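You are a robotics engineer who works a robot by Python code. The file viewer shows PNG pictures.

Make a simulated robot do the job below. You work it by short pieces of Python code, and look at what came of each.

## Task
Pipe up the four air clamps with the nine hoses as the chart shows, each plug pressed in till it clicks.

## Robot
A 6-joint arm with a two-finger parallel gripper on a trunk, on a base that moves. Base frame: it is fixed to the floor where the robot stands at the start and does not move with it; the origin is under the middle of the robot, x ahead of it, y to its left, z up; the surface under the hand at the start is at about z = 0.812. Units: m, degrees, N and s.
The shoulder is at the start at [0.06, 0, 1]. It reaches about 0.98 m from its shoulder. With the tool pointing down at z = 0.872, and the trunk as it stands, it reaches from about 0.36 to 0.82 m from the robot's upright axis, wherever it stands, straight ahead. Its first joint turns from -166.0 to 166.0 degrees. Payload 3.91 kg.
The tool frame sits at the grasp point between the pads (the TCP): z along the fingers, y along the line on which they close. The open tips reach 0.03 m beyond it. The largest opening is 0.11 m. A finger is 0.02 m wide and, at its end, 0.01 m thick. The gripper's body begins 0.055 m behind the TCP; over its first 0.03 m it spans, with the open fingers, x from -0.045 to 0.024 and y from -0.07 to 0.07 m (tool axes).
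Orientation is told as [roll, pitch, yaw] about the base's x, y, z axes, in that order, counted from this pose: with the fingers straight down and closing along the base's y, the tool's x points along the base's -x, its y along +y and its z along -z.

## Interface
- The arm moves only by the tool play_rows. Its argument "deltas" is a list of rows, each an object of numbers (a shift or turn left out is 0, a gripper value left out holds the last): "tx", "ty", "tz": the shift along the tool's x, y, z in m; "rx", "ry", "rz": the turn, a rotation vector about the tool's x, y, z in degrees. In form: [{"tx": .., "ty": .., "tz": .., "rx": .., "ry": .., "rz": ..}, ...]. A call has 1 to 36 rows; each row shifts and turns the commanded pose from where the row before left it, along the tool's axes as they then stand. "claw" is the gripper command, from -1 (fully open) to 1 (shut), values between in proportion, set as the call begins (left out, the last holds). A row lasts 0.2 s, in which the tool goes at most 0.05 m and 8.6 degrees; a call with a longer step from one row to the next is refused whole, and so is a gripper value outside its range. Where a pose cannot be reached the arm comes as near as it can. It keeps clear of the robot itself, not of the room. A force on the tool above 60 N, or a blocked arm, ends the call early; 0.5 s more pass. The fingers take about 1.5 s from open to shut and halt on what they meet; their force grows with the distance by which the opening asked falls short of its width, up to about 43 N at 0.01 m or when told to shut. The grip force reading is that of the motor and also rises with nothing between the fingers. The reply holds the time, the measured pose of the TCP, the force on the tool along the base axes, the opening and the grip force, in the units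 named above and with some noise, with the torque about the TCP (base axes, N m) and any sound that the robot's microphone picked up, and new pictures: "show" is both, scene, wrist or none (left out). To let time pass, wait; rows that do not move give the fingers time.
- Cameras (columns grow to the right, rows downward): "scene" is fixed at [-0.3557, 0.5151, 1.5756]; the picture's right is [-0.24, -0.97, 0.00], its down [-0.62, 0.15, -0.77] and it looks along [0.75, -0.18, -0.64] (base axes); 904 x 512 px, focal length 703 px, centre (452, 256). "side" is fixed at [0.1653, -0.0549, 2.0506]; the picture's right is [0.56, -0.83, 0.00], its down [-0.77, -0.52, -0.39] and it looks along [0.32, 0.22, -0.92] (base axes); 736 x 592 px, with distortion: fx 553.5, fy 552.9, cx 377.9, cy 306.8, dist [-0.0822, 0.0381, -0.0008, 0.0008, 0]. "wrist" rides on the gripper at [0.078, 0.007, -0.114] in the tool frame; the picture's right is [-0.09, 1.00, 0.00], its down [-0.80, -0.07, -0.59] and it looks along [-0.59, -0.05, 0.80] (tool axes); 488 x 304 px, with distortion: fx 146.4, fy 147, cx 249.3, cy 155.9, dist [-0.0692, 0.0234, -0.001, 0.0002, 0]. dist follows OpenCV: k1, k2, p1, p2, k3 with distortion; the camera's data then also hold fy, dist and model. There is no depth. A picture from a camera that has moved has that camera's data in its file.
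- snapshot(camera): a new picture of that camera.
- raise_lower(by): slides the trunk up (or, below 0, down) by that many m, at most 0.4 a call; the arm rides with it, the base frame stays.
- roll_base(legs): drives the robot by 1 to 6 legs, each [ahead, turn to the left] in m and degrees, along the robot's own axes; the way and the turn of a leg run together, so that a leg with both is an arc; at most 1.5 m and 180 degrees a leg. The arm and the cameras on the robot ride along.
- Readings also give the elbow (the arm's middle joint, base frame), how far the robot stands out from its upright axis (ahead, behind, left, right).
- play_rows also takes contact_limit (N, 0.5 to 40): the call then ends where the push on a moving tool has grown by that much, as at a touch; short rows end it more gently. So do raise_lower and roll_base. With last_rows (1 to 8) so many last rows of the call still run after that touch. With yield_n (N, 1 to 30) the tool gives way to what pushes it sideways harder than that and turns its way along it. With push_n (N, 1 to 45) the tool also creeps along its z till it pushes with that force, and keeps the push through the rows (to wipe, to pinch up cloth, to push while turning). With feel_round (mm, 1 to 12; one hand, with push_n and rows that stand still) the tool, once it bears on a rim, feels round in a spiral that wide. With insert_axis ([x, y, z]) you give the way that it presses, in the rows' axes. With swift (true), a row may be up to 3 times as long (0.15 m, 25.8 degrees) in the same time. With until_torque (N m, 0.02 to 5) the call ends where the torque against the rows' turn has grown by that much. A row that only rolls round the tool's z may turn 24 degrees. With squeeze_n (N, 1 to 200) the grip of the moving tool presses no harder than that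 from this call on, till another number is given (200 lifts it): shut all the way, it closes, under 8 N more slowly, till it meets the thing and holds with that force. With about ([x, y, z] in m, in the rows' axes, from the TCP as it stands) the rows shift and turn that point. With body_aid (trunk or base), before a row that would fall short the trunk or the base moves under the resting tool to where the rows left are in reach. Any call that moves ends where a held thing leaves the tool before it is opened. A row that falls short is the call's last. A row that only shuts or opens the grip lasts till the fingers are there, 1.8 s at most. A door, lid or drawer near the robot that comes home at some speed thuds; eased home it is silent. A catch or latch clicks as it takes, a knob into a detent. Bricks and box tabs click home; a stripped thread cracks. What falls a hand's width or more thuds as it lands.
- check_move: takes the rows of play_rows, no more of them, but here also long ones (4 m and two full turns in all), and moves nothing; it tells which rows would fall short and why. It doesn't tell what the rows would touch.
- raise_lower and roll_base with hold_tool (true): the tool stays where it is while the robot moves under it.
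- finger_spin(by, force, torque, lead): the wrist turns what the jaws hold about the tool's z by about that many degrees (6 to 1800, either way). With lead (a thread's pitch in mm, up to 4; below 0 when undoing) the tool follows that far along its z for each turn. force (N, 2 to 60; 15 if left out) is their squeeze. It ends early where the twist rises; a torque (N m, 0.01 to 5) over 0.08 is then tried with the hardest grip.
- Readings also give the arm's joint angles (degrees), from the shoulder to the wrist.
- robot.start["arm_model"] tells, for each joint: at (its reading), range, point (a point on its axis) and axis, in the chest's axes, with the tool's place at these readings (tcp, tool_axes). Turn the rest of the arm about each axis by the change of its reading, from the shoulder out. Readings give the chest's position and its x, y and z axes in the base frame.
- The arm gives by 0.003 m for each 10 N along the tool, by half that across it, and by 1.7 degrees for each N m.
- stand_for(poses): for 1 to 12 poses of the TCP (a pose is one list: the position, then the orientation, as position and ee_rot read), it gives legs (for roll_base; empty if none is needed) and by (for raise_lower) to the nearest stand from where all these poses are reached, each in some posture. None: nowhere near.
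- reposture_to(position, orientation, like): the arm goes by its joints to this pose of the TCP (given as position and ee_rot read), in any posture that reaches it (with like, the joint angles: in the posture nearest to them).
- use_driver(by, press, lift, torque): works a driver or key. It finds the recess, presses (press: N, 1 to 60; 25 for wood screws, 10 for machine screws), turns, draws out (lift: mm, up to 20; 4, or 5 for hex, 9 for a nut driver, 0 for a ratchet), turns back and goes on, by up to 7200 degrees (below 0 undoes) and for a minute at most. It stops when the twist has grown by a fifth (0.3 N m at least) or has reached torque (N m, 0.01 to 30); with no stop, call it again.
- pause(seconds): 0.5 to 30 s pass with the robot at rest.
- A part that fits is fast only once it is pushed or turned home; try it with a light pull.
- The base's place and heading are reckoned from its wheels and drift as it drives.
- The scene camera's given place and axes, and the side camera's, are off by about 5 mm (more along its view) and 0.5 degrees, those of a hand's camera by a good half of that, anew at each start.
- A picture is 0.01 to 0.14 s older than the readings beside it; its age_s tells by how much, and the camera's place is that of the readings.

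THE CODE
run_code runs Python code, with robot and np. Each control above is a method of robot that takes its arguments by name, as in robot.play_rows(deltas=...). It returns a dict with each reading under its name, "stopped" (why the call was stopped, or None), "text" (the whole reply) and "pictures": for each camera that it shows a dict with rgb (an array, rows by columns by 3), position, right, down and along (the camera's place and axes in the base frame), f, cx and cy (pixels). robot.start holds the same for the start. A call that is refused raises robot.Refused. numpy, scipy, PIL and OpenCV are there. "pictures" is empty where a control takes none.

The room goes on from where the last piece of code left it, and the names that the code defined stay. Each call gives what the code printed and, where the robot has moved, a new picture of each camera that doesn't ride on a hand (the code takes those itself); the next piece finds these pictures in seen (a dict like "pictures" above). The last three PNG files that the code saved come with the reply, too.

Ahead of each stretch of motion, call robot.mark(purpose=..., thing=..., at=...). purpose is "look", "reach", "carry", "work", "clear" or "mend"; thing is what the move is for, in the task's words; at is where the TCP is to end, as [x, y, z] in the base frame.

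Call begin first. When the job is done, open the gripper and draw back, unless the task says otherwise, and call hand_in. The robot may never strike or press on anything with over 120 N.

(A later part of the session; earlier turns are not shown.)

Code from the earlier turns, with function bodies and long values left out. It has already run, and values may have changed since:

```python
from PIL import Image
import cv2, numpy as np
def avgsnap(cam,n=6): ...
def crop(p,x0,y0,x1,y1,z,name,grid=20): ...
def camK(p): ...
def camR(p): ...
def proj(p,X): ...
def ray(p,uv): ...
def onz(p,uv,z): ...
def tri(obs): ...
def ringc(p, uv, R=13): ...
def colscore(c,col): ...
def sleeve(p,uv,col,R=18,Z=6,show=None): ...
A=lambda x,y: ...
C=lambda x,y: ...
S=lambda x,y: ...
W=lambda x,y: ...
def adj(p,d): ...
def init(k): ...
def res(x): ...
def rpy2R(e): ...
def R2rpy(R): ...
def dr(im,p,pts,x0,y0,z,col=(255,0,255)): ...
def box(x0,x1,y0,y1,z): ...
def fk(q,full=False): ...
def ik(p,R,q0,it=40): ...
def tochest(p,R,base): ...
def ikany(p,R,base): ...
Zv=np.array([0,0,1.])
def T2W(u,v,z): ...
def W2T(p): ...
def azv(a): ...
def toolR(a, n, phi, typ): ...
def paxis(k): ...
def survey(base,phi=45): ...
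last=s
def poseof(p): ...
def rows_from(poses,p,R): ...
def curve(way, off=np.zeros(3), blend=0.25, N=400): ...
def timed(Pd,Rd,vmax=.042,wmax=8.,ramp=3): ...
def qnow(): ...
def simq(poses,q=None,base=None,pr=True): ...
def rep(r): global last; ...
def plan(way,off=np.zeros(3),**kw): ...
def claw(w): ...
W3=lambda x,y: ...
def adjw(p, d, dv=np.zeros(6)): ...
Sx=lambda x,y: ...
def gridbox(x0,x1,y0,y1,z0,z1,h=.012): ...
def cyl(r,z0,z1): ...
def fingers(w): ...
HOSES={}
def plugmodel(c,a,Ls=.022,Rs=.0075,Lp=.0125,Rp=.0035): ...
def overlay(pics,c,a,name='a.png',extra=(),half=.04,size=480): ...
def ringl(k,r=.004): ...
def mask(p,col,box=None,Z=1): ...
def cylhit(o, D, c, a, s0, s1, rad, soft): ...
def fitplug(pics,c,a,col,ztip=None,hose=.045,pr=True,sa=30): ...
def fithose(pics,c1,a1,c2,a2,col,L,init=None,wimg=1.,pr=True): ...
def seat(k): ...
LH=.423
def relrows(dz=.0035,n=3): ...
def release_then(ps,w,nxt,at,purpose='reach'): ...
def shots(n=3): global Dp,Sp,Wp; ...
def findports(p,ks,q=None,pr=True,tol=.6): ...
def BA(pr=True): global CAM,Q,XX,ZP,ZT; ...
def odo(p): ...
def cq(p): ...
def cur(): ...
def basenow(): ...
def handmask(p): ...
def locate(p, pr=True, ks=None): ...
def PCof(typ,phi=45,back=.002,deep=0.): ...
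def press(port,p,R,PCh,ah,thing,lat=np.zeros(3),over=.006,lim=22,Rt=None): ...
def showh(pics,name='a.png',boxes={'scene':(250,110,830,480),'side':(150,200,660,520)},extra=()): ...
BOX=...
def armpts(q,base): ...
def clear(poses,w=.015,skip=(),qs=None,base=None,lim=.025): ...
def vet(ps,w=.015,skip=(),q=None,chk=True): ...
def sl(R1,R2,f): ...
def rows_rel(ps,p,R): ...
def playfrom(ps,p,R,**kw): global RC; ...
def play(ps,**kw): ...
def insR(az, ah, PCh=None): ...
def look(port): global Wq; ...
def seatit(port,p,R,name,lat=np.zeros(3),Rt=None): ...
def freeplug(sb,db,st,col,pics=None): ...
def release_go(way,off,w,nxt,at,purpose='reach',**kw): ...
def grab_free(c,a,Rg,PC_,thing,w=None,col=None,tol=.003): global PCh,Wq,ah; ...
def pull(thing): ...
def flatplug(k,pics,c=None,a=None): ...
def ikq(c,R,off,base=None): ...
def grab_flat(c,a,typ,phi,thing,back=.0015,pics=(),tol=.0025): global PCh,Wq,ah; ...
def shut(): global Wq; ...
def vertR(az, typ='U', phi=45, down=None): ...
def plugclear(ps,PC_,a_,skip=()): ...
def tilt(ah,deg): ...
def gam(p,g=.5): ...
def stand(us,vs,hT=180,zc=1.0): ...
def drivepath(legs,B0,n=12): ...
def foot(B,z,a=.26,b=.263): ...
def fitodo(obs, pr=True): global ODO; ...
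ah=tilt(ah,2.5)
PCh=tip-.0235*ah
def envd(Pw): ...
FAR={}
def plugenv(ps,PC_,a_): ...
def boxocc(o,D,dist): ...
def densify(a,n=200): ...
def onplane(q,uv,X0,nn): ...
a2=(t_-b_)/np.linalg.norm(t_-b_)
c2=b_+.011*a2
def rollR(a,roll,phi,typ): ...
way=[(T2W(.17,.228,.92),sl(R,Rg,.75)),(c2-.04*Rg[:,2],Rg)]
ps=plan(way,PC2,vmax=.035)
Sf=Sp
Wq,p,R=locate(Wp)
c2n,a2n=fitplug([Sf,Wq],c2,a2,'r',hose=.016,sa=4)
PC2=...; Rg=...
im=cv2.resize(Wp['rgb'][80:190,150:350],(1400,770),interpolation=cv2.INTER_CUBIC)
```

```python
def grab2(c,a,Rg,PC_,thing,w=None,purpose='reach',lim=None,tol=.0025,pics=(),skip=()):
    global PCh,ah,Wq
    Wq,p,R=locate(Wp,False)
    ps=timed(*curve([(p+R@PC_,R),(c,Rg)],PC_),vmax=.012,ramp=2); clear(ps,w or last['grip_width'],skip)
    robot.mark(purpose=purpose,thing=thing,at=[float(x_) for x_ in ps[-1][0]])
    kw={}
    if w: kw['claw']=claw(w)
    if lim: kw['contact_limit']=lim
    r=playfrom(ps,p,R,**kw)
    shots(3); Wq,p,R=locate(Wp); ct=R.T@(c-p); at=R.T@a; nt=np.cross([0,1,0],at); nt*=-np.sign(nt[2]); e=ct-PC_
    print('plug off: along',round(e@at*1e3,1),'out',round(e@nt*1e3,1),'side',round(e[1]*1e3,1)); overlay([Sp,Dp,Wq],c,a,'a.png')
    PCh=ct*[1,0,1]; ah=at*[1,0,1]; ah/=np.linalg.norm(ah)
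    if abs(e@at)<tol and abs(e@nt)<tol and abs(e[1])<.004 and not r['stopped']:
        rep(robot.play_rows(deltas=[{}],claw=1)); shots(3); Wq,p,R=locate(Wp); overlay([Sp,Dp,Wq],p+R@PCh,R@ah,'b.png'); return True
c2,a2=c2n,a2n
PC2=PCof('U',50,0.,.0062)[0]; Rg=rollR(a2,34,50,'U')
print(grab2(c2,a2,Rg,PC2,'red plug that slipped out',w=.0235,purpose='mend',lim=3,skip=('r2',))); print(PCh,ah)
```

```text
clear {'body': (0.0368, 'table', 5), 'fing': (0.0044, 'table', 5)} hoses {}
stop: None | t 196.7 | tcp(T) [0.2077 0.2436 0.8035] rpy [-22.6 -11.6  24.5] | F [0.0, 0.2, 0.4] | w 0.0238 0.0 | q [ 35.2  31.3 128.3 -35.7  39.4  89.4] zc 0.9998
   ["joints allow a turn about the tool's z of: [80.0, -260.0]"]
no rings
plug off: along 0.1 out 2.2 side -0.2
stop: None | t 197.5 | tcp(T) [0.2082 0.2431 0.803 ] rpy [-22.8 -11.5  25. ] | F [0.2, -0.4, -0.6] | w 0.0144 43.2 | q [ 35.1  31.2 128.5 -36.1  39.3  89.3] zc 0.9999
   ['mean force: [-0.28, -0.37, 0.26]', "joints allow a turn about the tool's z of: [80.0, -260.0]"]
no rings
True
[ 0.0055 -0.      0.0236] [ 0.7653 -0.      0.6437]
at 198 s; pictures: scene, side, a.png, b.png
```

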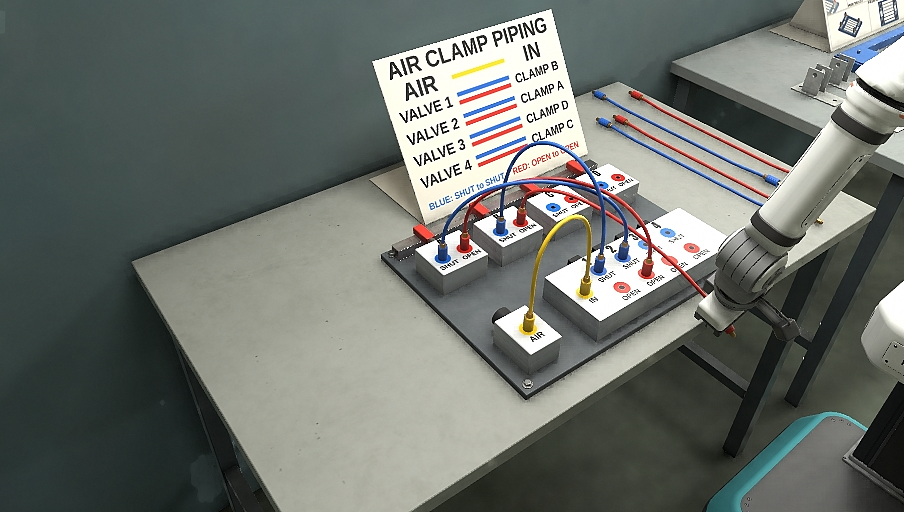

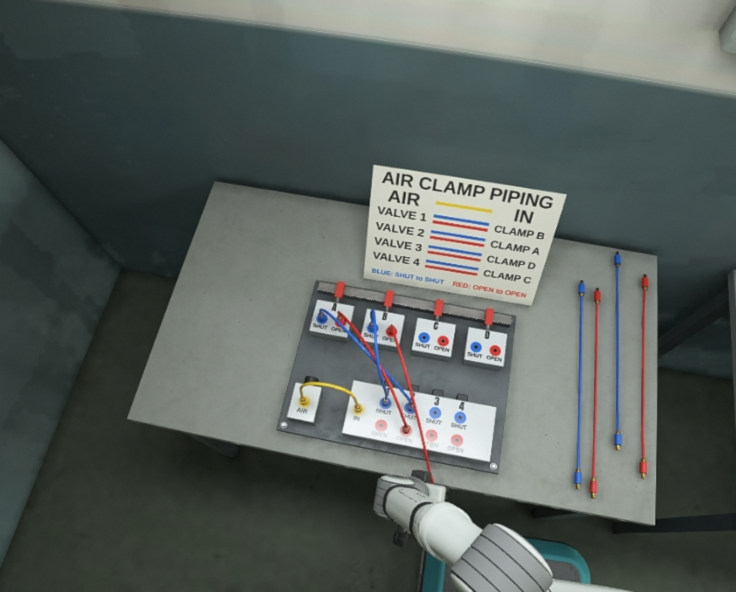

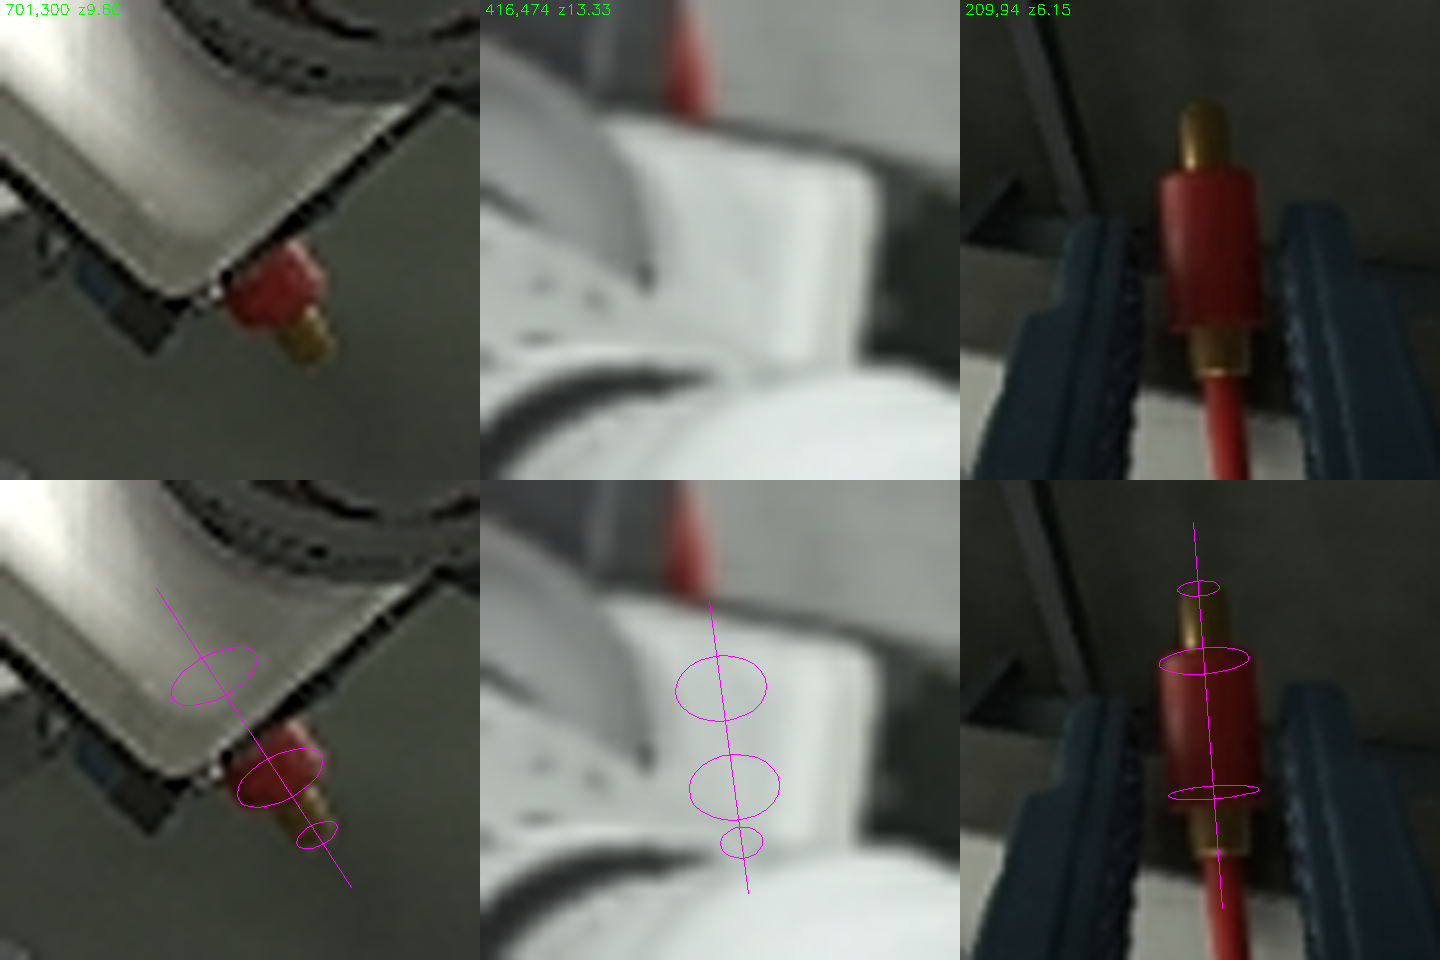

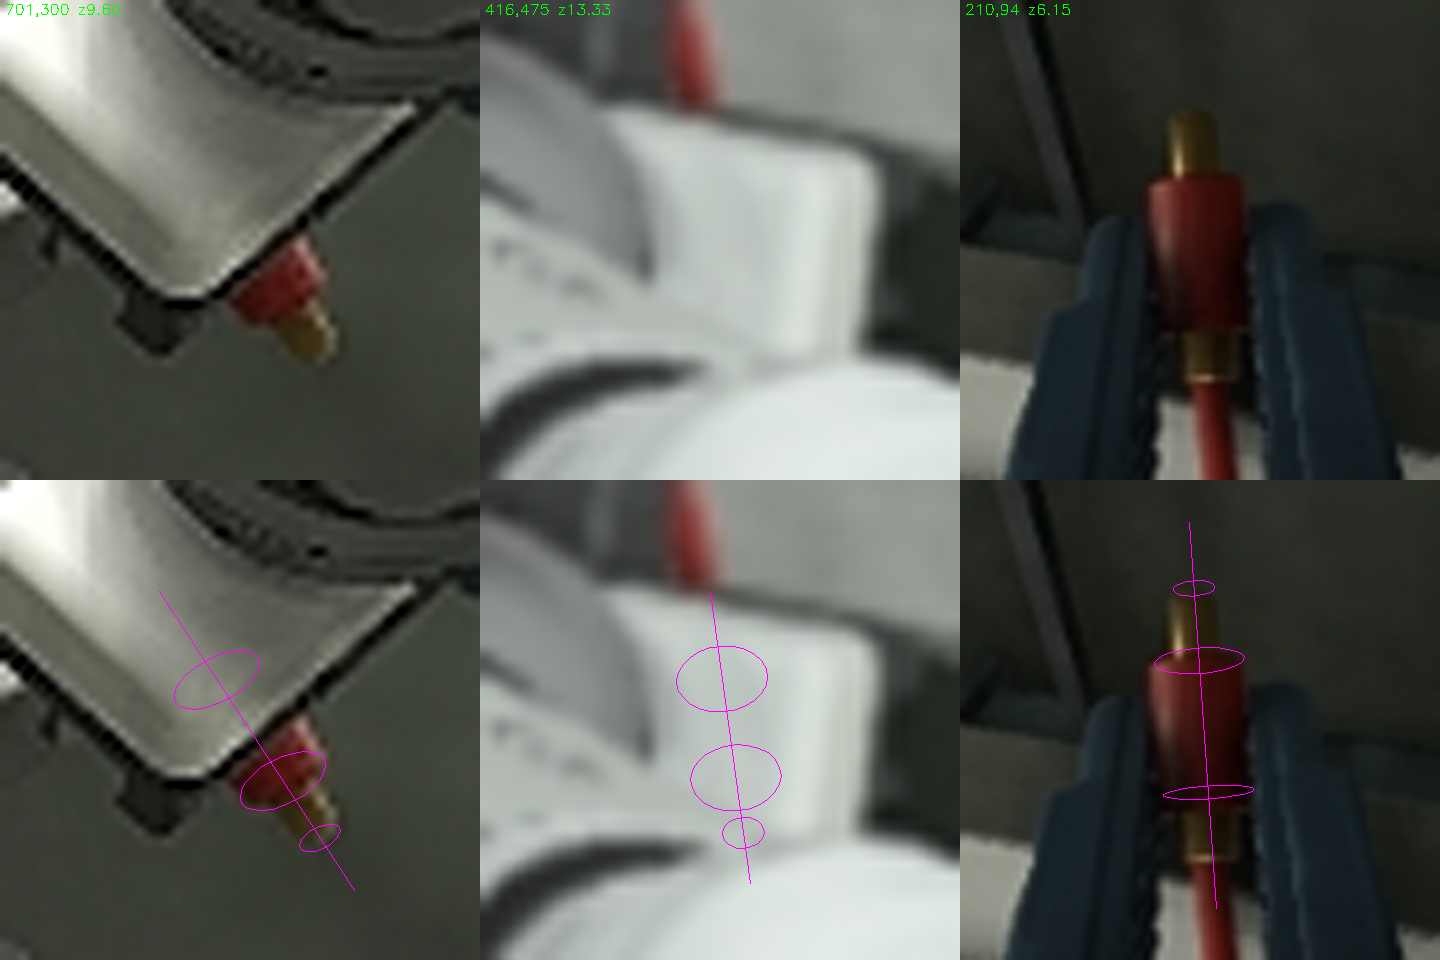

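```python
PCh=PCh-.002*ah; W0=Wp
p,R=cur(); c0=p+R@PCh; Ri=insR(-102,ah); s1=seat('1o'); n=azv(-102)
way=[(T2W(.205,.238,.85),sl(R,Ri,.1)),(T2W(.17,.29,.985),sl(R,Ri,.35)),(T2W(.095,.305,.995),sl(R,Ri,.7)),(s1+.018*n+.062*Zv,Ri),(s1+.024*Zv,Ri)]
ps=plan(way,PCh,vmax=.024,wmax=5); qs=vet(ps,skip=('r2',)); plugclear(ps,PCh,ah,('r2',)); plugenv(ps,PCh,ah)
print([round(float(np.linalg.norm(p_+R_@(PCh-.019*ah)-seat('Bo')-.019*Zv)),3) for p_,R_ in ps[::2]])
```

```text
n 20 q end [ 27.  30. 116. -74.  51. 135.] min [ 25.  12. 113. -74.  40.  85.] max [ 35.  30. 129. -34.  59. 135.] step [2. 3. 2. 6. 2. 8.] margin 18 err 0.0
clear {'fing': (0.0038, 'table', 0)} hoses {}
every row is in reach
  plug to room 0.023 table row 2 | chart []
[0.361, 0.355, 0.344, 0.329, 0.318, 0.31, 0.295, 0.269, 0.241, 0.222]
at 198 s; pictures: scene, side
```

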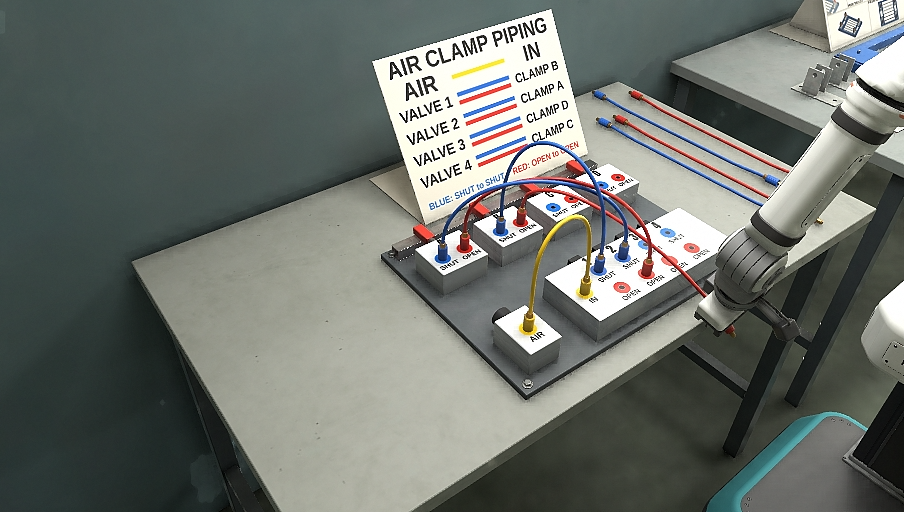

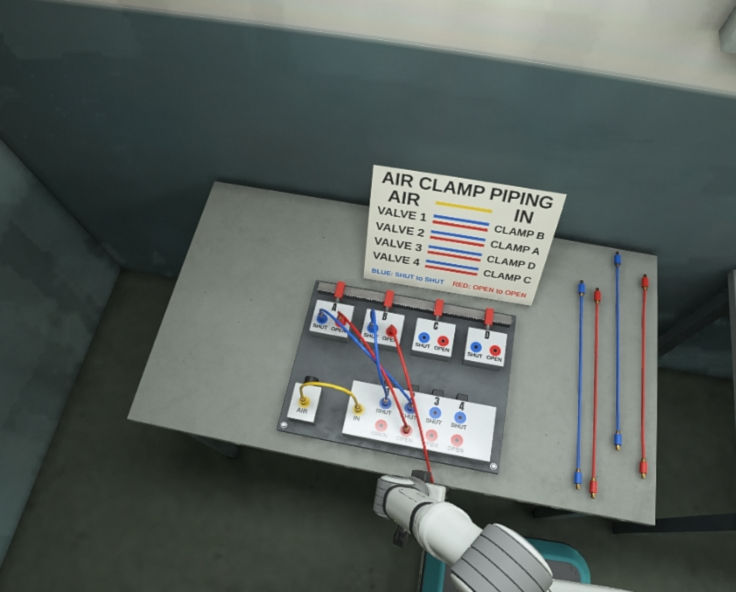

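```python
robot.mark(purpose='carry',thing='red hose from clamp B to valve 1 OPEN',at=[float(x) for x in ps[-1][0]])
play(ps); p,R=look('1o')
def cmpw(a,b,name='c.png'):
    im=np.hstack([cv2.resize(w['rgb'][100:170,215:285],(700,700),interpolation=cv2.INTER_CUBIC) for w in(a,b)]); Image.fromarray(np.clip(im*1.6,0,255).astype(np.uint8)).save(name)
cmpw(W0,Wp)
```

```text
stop: None | t 202.0 | tcp(T) [0.0703 0.34   0.9089] rpy [  0.2 -49.8  10.6] | F [0.3, -2.2, -0.2] | w 0.0144 42.8 | q [ 27.5  30.5 115.1 -73.3  50.8 134.9] zc 0.9998
   ["joints allow a turn about the tool's z of: [30.0, -300.0]"]
rings ['1o', '3o', '4o'] d(T) mm [-0.8 -0.3  0.3] deg [ 0.01  0.01 -0.02] res 0.05
plug-seat [-0.0034  0.0006  0.0235] axis [-0.0036 -0.0026 -1.    ]
at 202 s; pictures: scene, side, a.png, b.png, c.png
```

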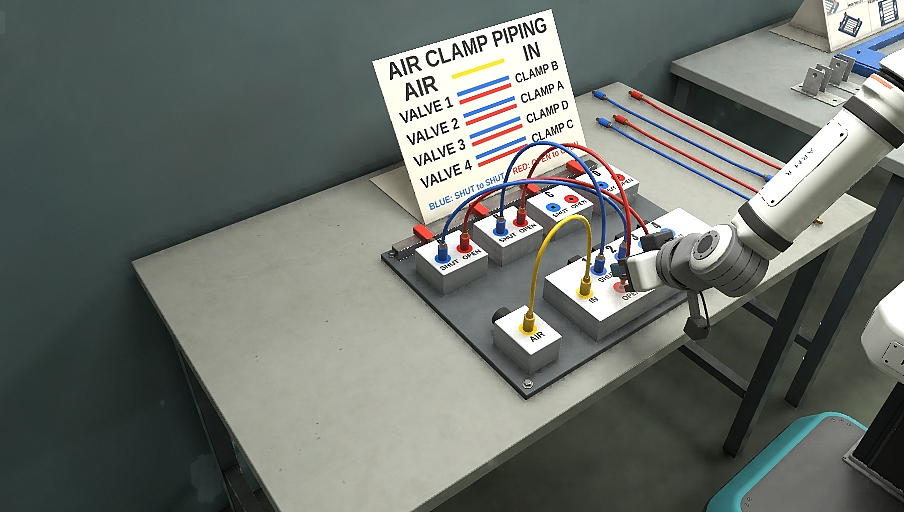

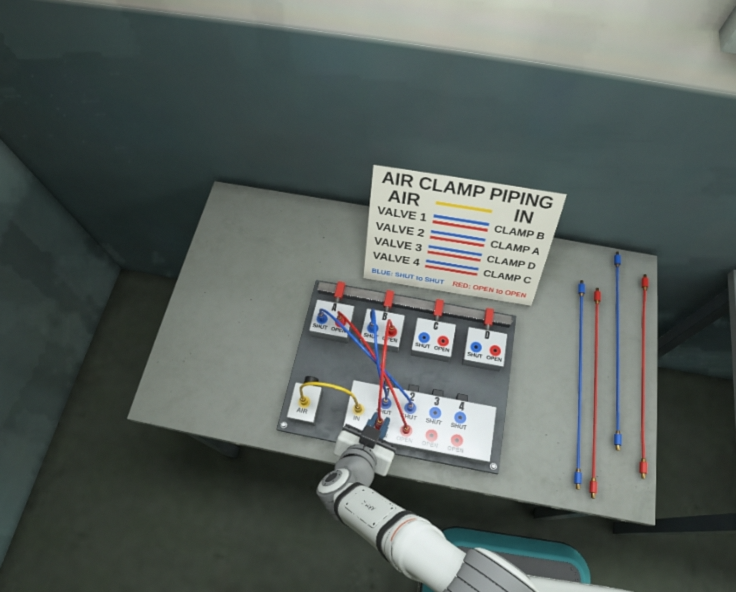

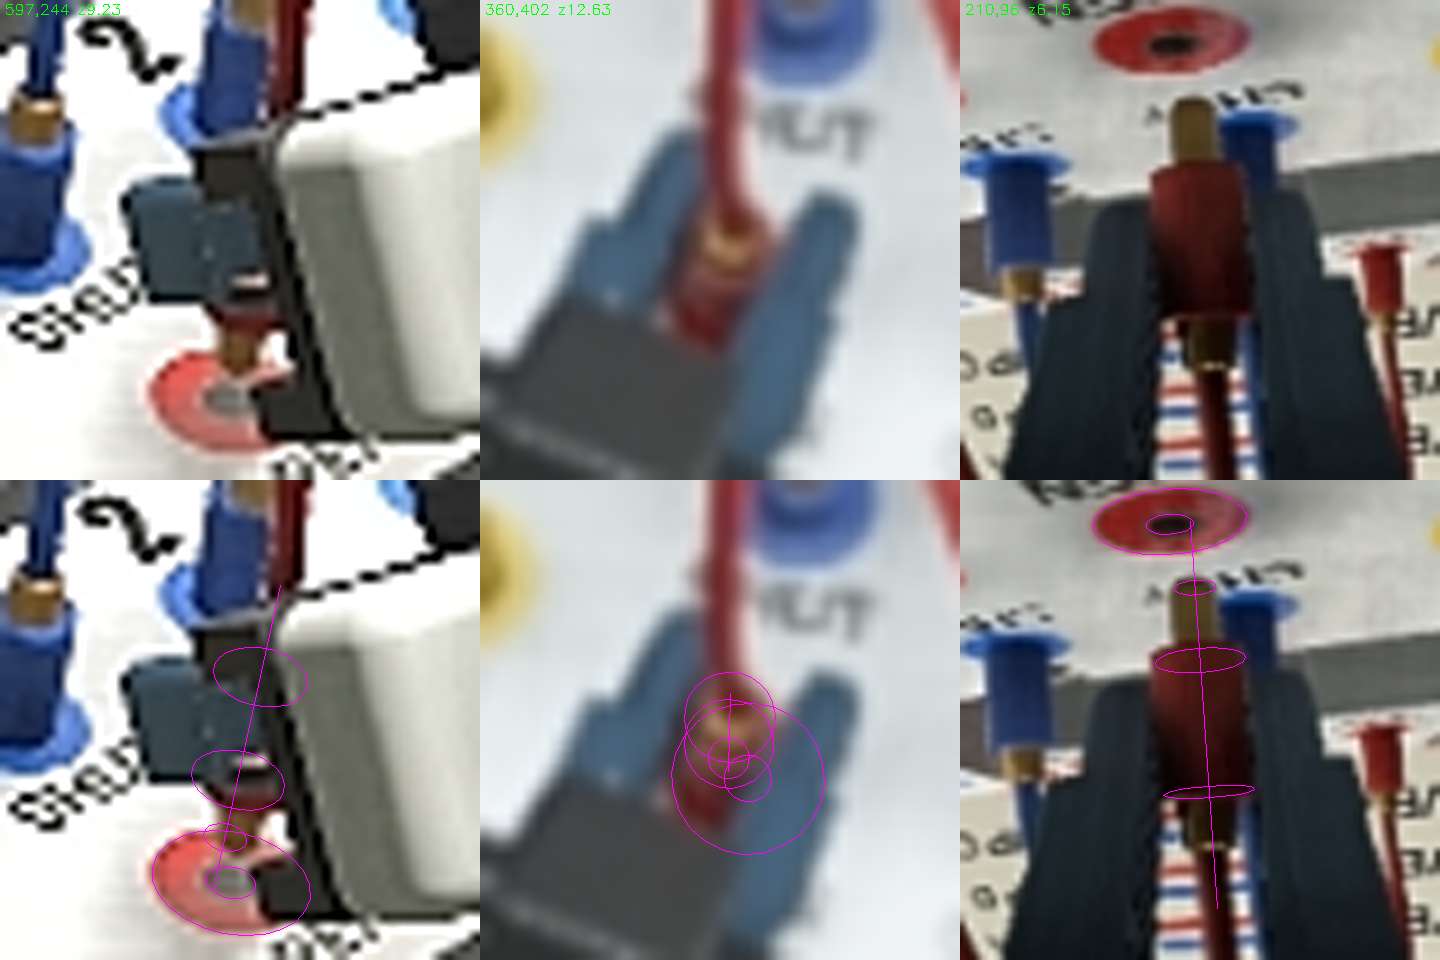

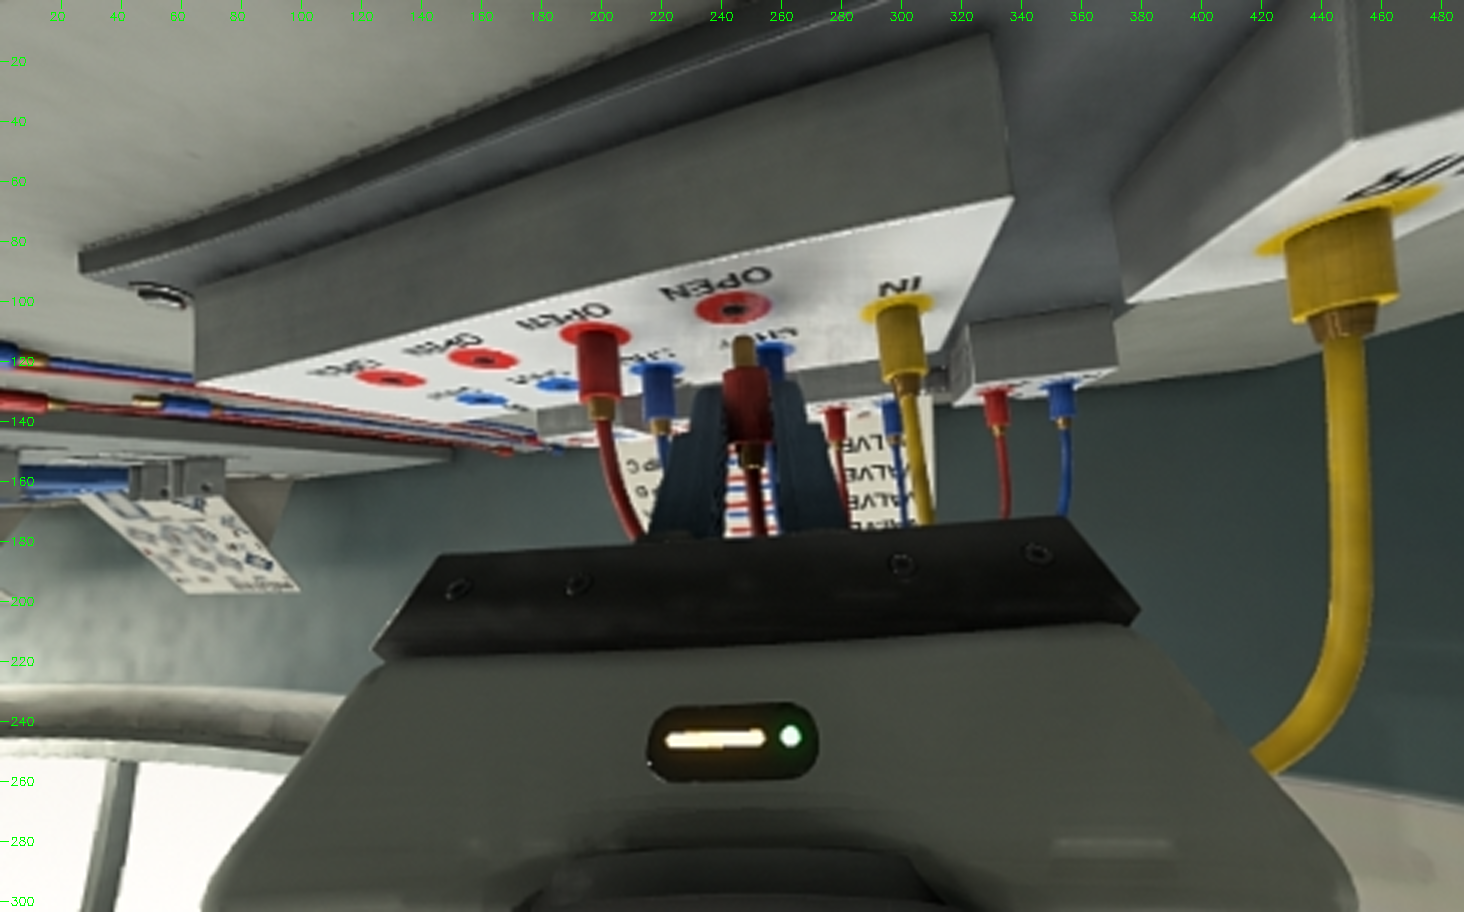

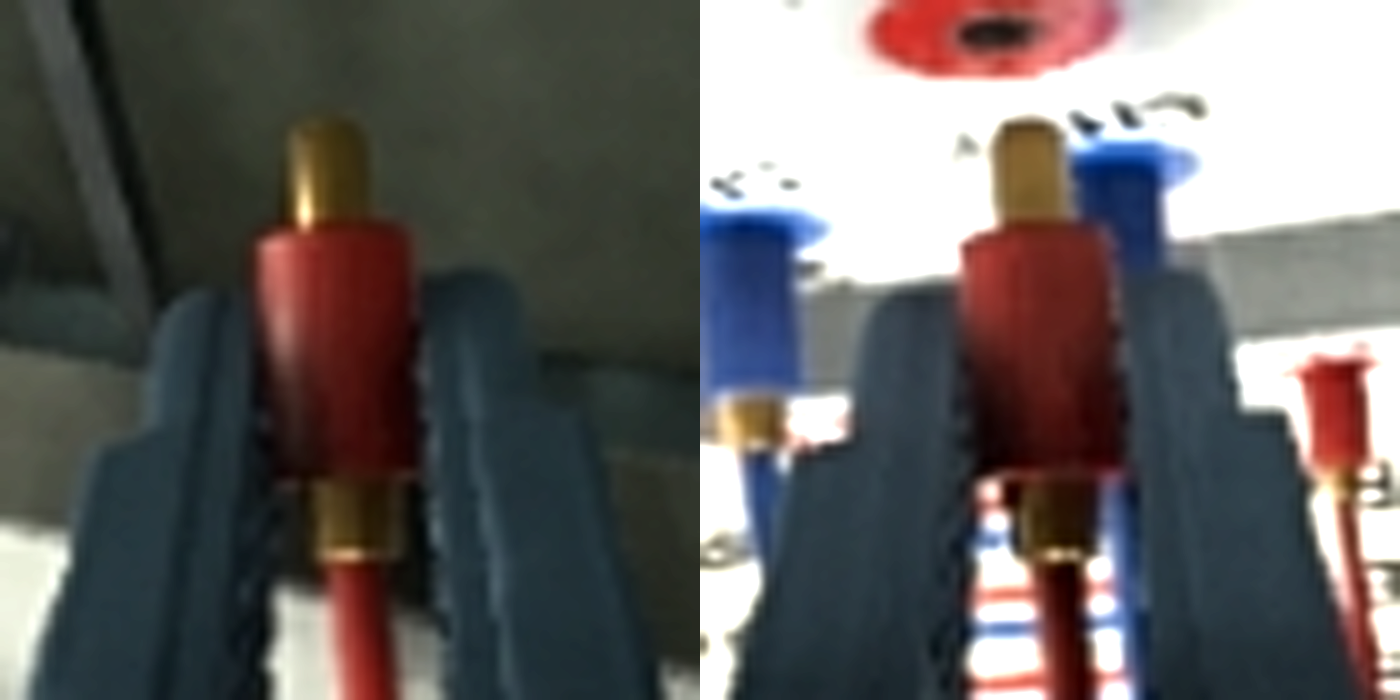

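```python
PCh=PCh+.0017*PCof('U',50)[2]
seatit('1o',p,R,'red plug into valve 1 OPEN')
```

```text
stop: None | t 203.6 | tcp(T) [0.0743 0.3399 0.8866] rpy [  0.8 -50.3  10.3] | F [-2.1, 3.9, 11.7] | w 0.0144 42.6 | q [ 27.7  33.  116.  -76.9  50.  139.8] zc 0.9999
   ["joints allow a turn about the tool's z of: [30.0, -310.0]", 'heard: snap']
still to go mm 1.3 torque [0.11, -0.15, -0.01]
stop: None | t 204.5 | tcp(T) [0.074  0.3407 0.8868] rpy [  0.2 -49.6  10.7] | F [-1.5, 3.2, -5.0] | w 0.0144 43.2 | q [ 27.9  32.7 115.9 -76.1  49.6 138.8] zc 0.9991
   ['mean force: [-1.61, 2.79, -4.03]', "joints allow a turn about the tool's z of: [30.0, -310.0]"]
rings ['3o'] d(T) mm [-0.8  0.5 -1.2] deg [0.02 0.01 0.01] res 0.03
SNAP [-0.      0.0005 -0.0002]
at 205 s; pictures: scene, side, a.png
```

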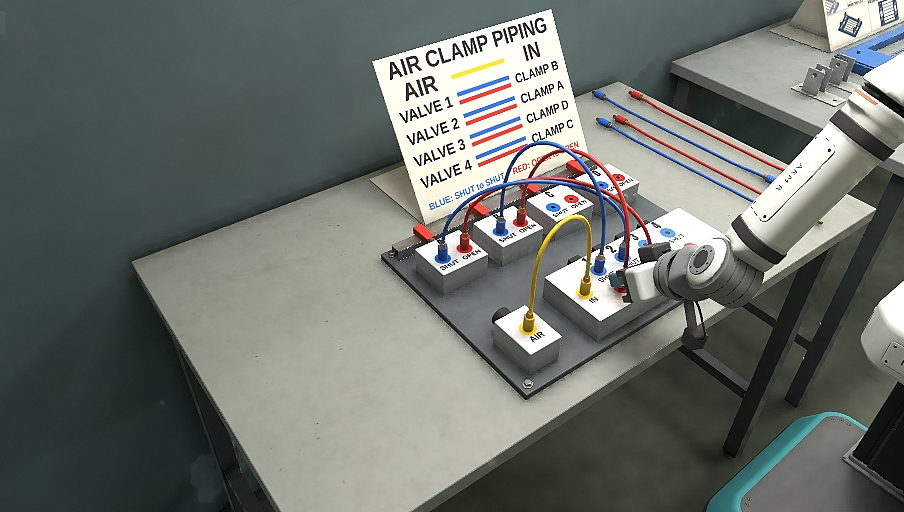

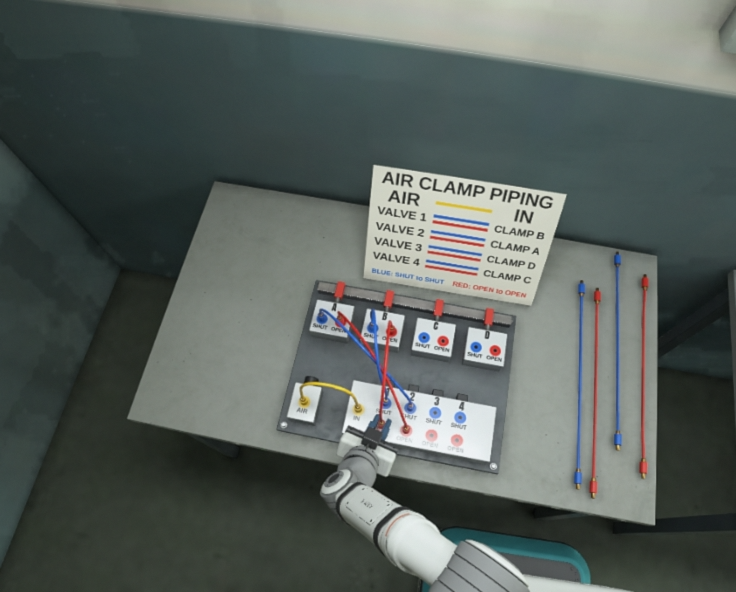

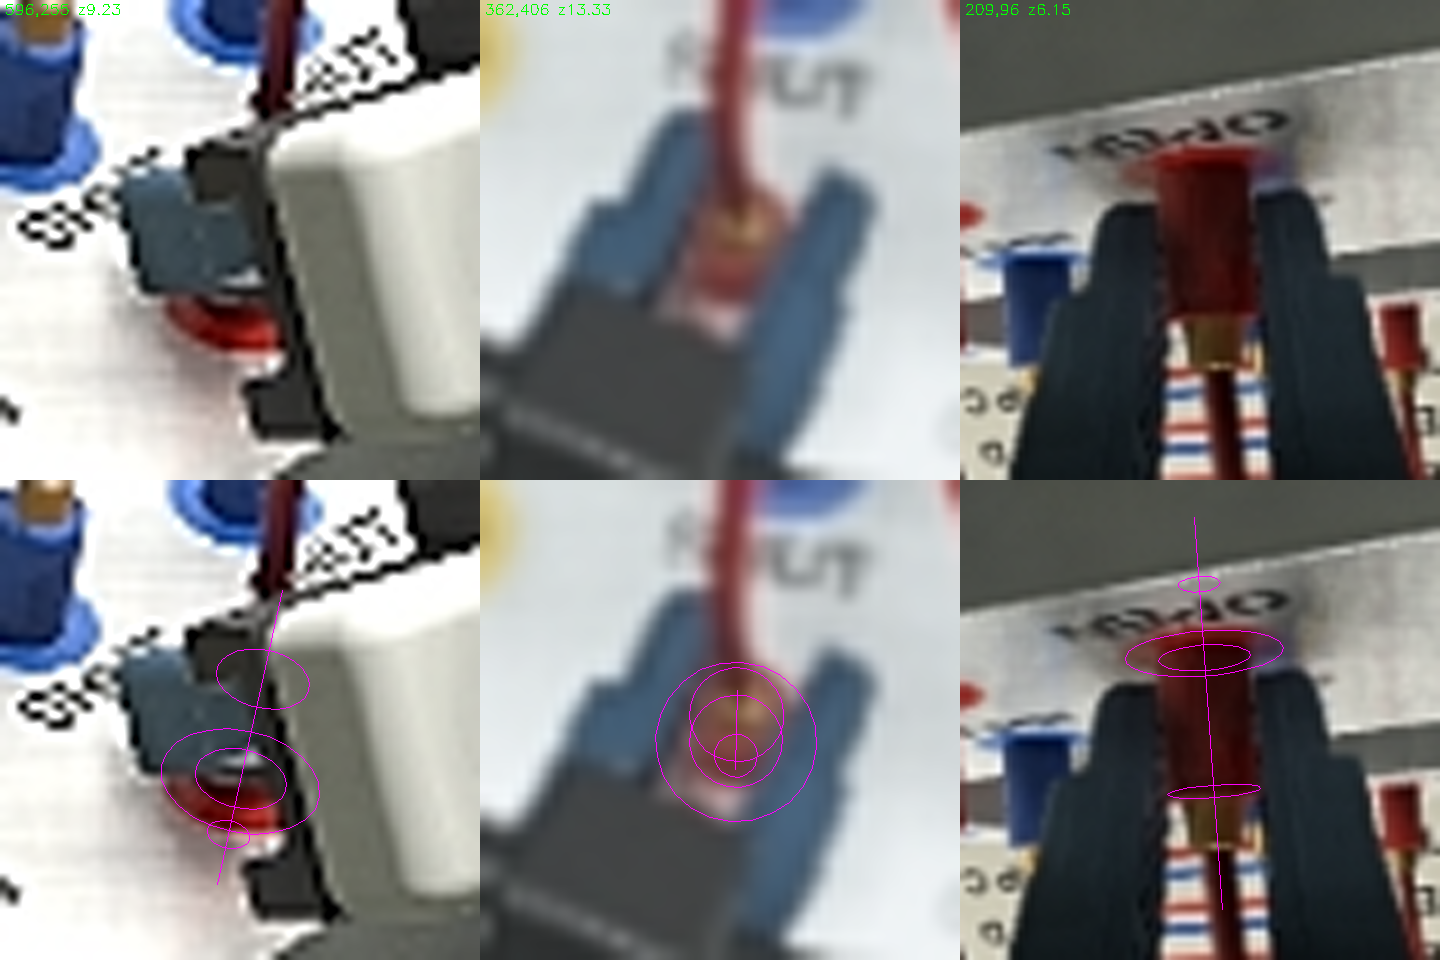

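```python
def pull(thing):
    p,R=cur(); F=last['contact_force'][2]; h=(F+8.5)/2200.
    robot.mark(purpose='work',thing='light pull on '+thing,at=[float(x_) for x_ in p])
    r=playfrom([(p+Zv*x_,R) for x_ in(h*.5,h,h,h)],p,R); return r
HOSES['r2']=fithose([Sp,Dp],seat('Bo'),-Zv,seat('1o'),-Zv,'r',LH)
Sf,Df=Sp,Dp
for k in('b3f','r3f','b4f','r4f'): print(k,W2T(FAR[k][0]),end=' '); flatplug(k,[Sp,Dp])
COL='b'; c1,a1=flatplug('b3f',[Sp,Dp]); a1=azv(91.7); overlay([Sp,Dp],c1,a1)
PC1=PCof('T',50,.002,0)[0]; Rg=toolR(a1,Zv,50,'T'); clear([(c1-Rg@PC1,Rg)],.026)
p,R=cur(); c0=p+R@PC1; n=azv(-102); Rm=toolR(azv(85),Zv,58,'T')
way=[(c0+.045*n+.035*Zv,R),(T2W(.13,.285,.97),sl(R,Rm,.3)),(T2W(.30,.41,1.0),sl(R,Rm,.9)),(T2W(.485,.70,.92),sl(Rm,Rg,.7)),(c1+.035*Zv,Rg)]
ps=plan(way,PC1); qs=vet(ps,.026); print(np.round(qs[:,3:]).astype(int).tolist())
```

```text
apex [0.0643 0.4547 1.0439] len 0.423
b3f [0.5001 0.789  0.8084] plug [0.5008 0.7911 0.8081] az 92.6 down -1.5 lowest 0.8009 cost 5.7
r3f [0.5395 0.7755 0.809 ] plug [0.5408 0.7777 0.8081] az 91.4 down -1.5 lowest 0.8009 cost 5.0
b4f [0.5875 0.8901 0.8083] plug [0.589  0.8921 0.8081] az 90.8 down -1.2 lowest 0.8008 cost 5.7
r4f [0.6587 0.8382 0.8083] plug [0.6604 0.8401 0.8081] az 88.9 down -1.4 lowest 0.8008 cost 5.2
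plug [0.5008 0.7911 0.8081] az 92.6 down -1.5 lowest 0.8009 cost 5.7
clear {'fing': (0.0009, 'table', 0)} hoses {}
n 23 q end [ 96.  52.  75.  13.  14. -17.] min [ 23.   0.  75. -75.  12. -17.] max [ 96.  52. 131.  13.  53. 138.] step [ 8.  7.  6. 10.  5. 12.] margin 16 err 0.0
clear {'fing': (0.0086, 'valve', 0)} hoses {('r2', 'fing'): (0.009, 0)}
every row is in reach
[[-75, 50, 138], [-72, 52, 137], [-68, 53, 133], [-65, 52, 128], [-62, 51, 122], [-60, 46, 115], [-59, 42, 108], [-56, 37, 98], [-51, 33, 87], [-46, 30, 75], [-43, 26, 67], [-42, 22, 61], [-40, 18, 55], [-36, 16, 47], [-29, 14, 38], [-21, 13, 27], [-11, 12, 15], [-3, 13, 3], [4, 13, -5], [8, 13, -10], [11, 13, -14], [13, 13, -16], [13, 14, -17]]
at 205 s; pictures: scene, side, a.png
```

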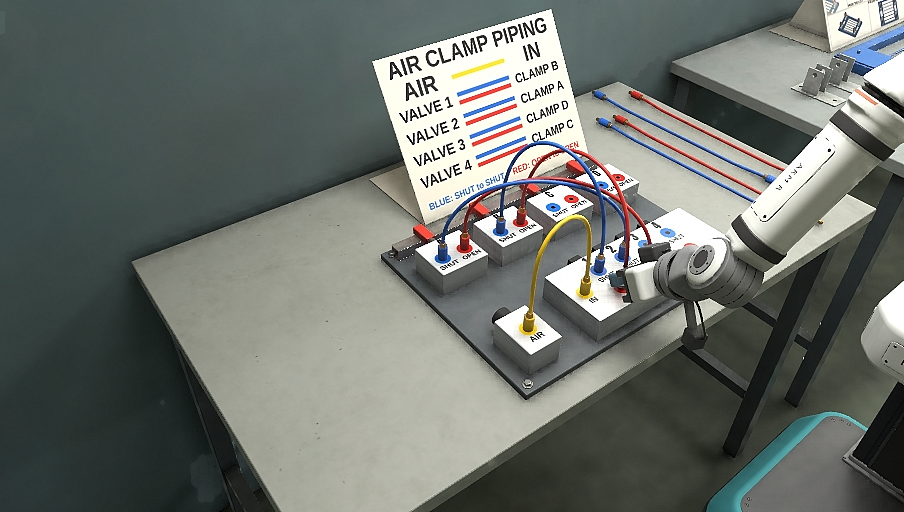

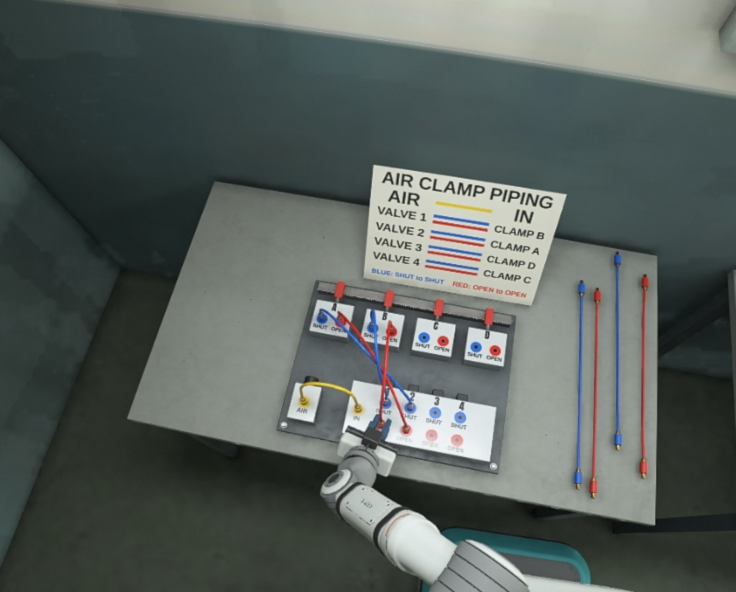

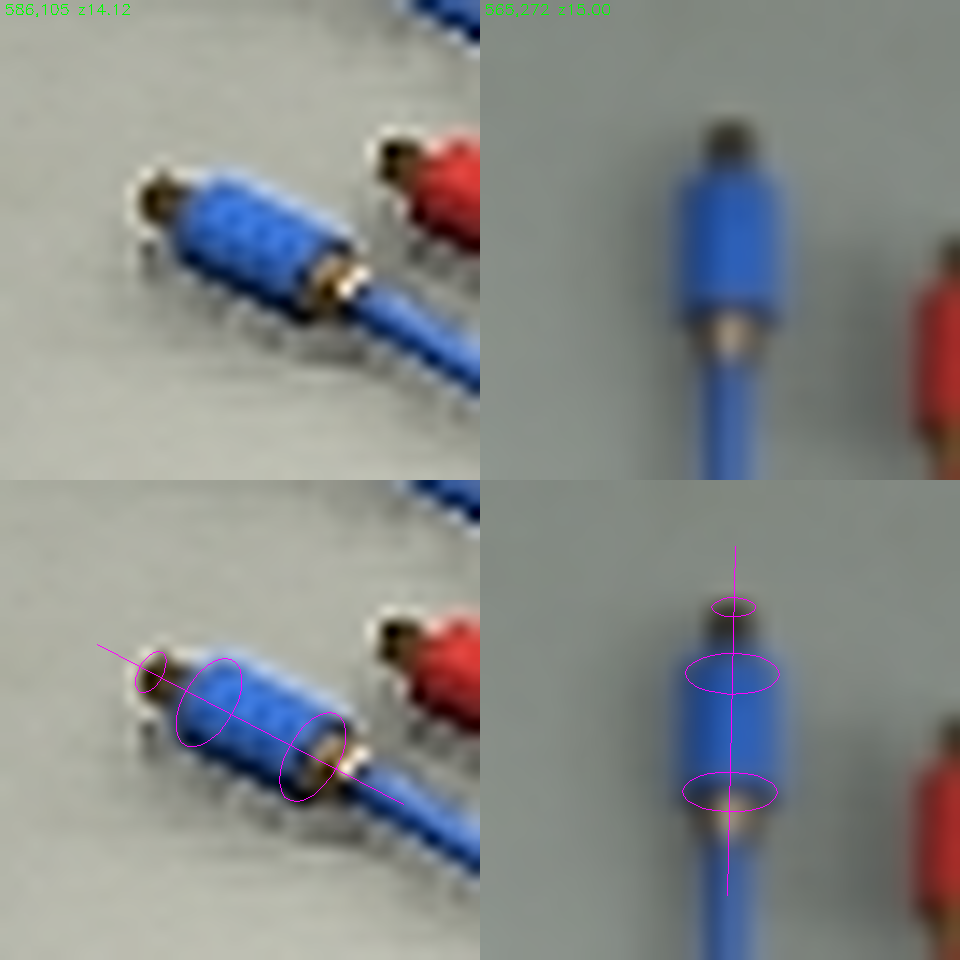

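```python
c1=FAR['b3f'][0].copy(); way[-1]=(c1+.035*Zv,Rg)
release_go(way,PC1,.026,'blue hose for clamp C, first plug',c1-Rg@PC1)
shots(); Wq,p,R=locate(Wp)
c1n,a1n=fitplug([Wq],c1,a1,'b',ztip=.8008,sa=1.5); overlay([Sp,Wq],c1n,a1n); crop(Wp,0,0,488,304,3,'b.png')
```

```text
stop: None | t 210.4 | tcp(T) [0.5003 0.7726 0.8633] rpy [  0.2 -40.   24.4] | F [-0.3, -0.2, 0.4] | w 0.0258 0.1 | q [ 95.4  52.4  74.6  13.7  13.5 -16.9] zc 1.0002
   ["joints allow a turn about the tool's z of: [190.0, -150.0]"]
no rings
plug [0.5001 0.7889 0.8083] az 92.4 down -0.3 lowest 0.8008 cost 4.0
at 210 s; pictures: scene, side, a.png, b.png
```

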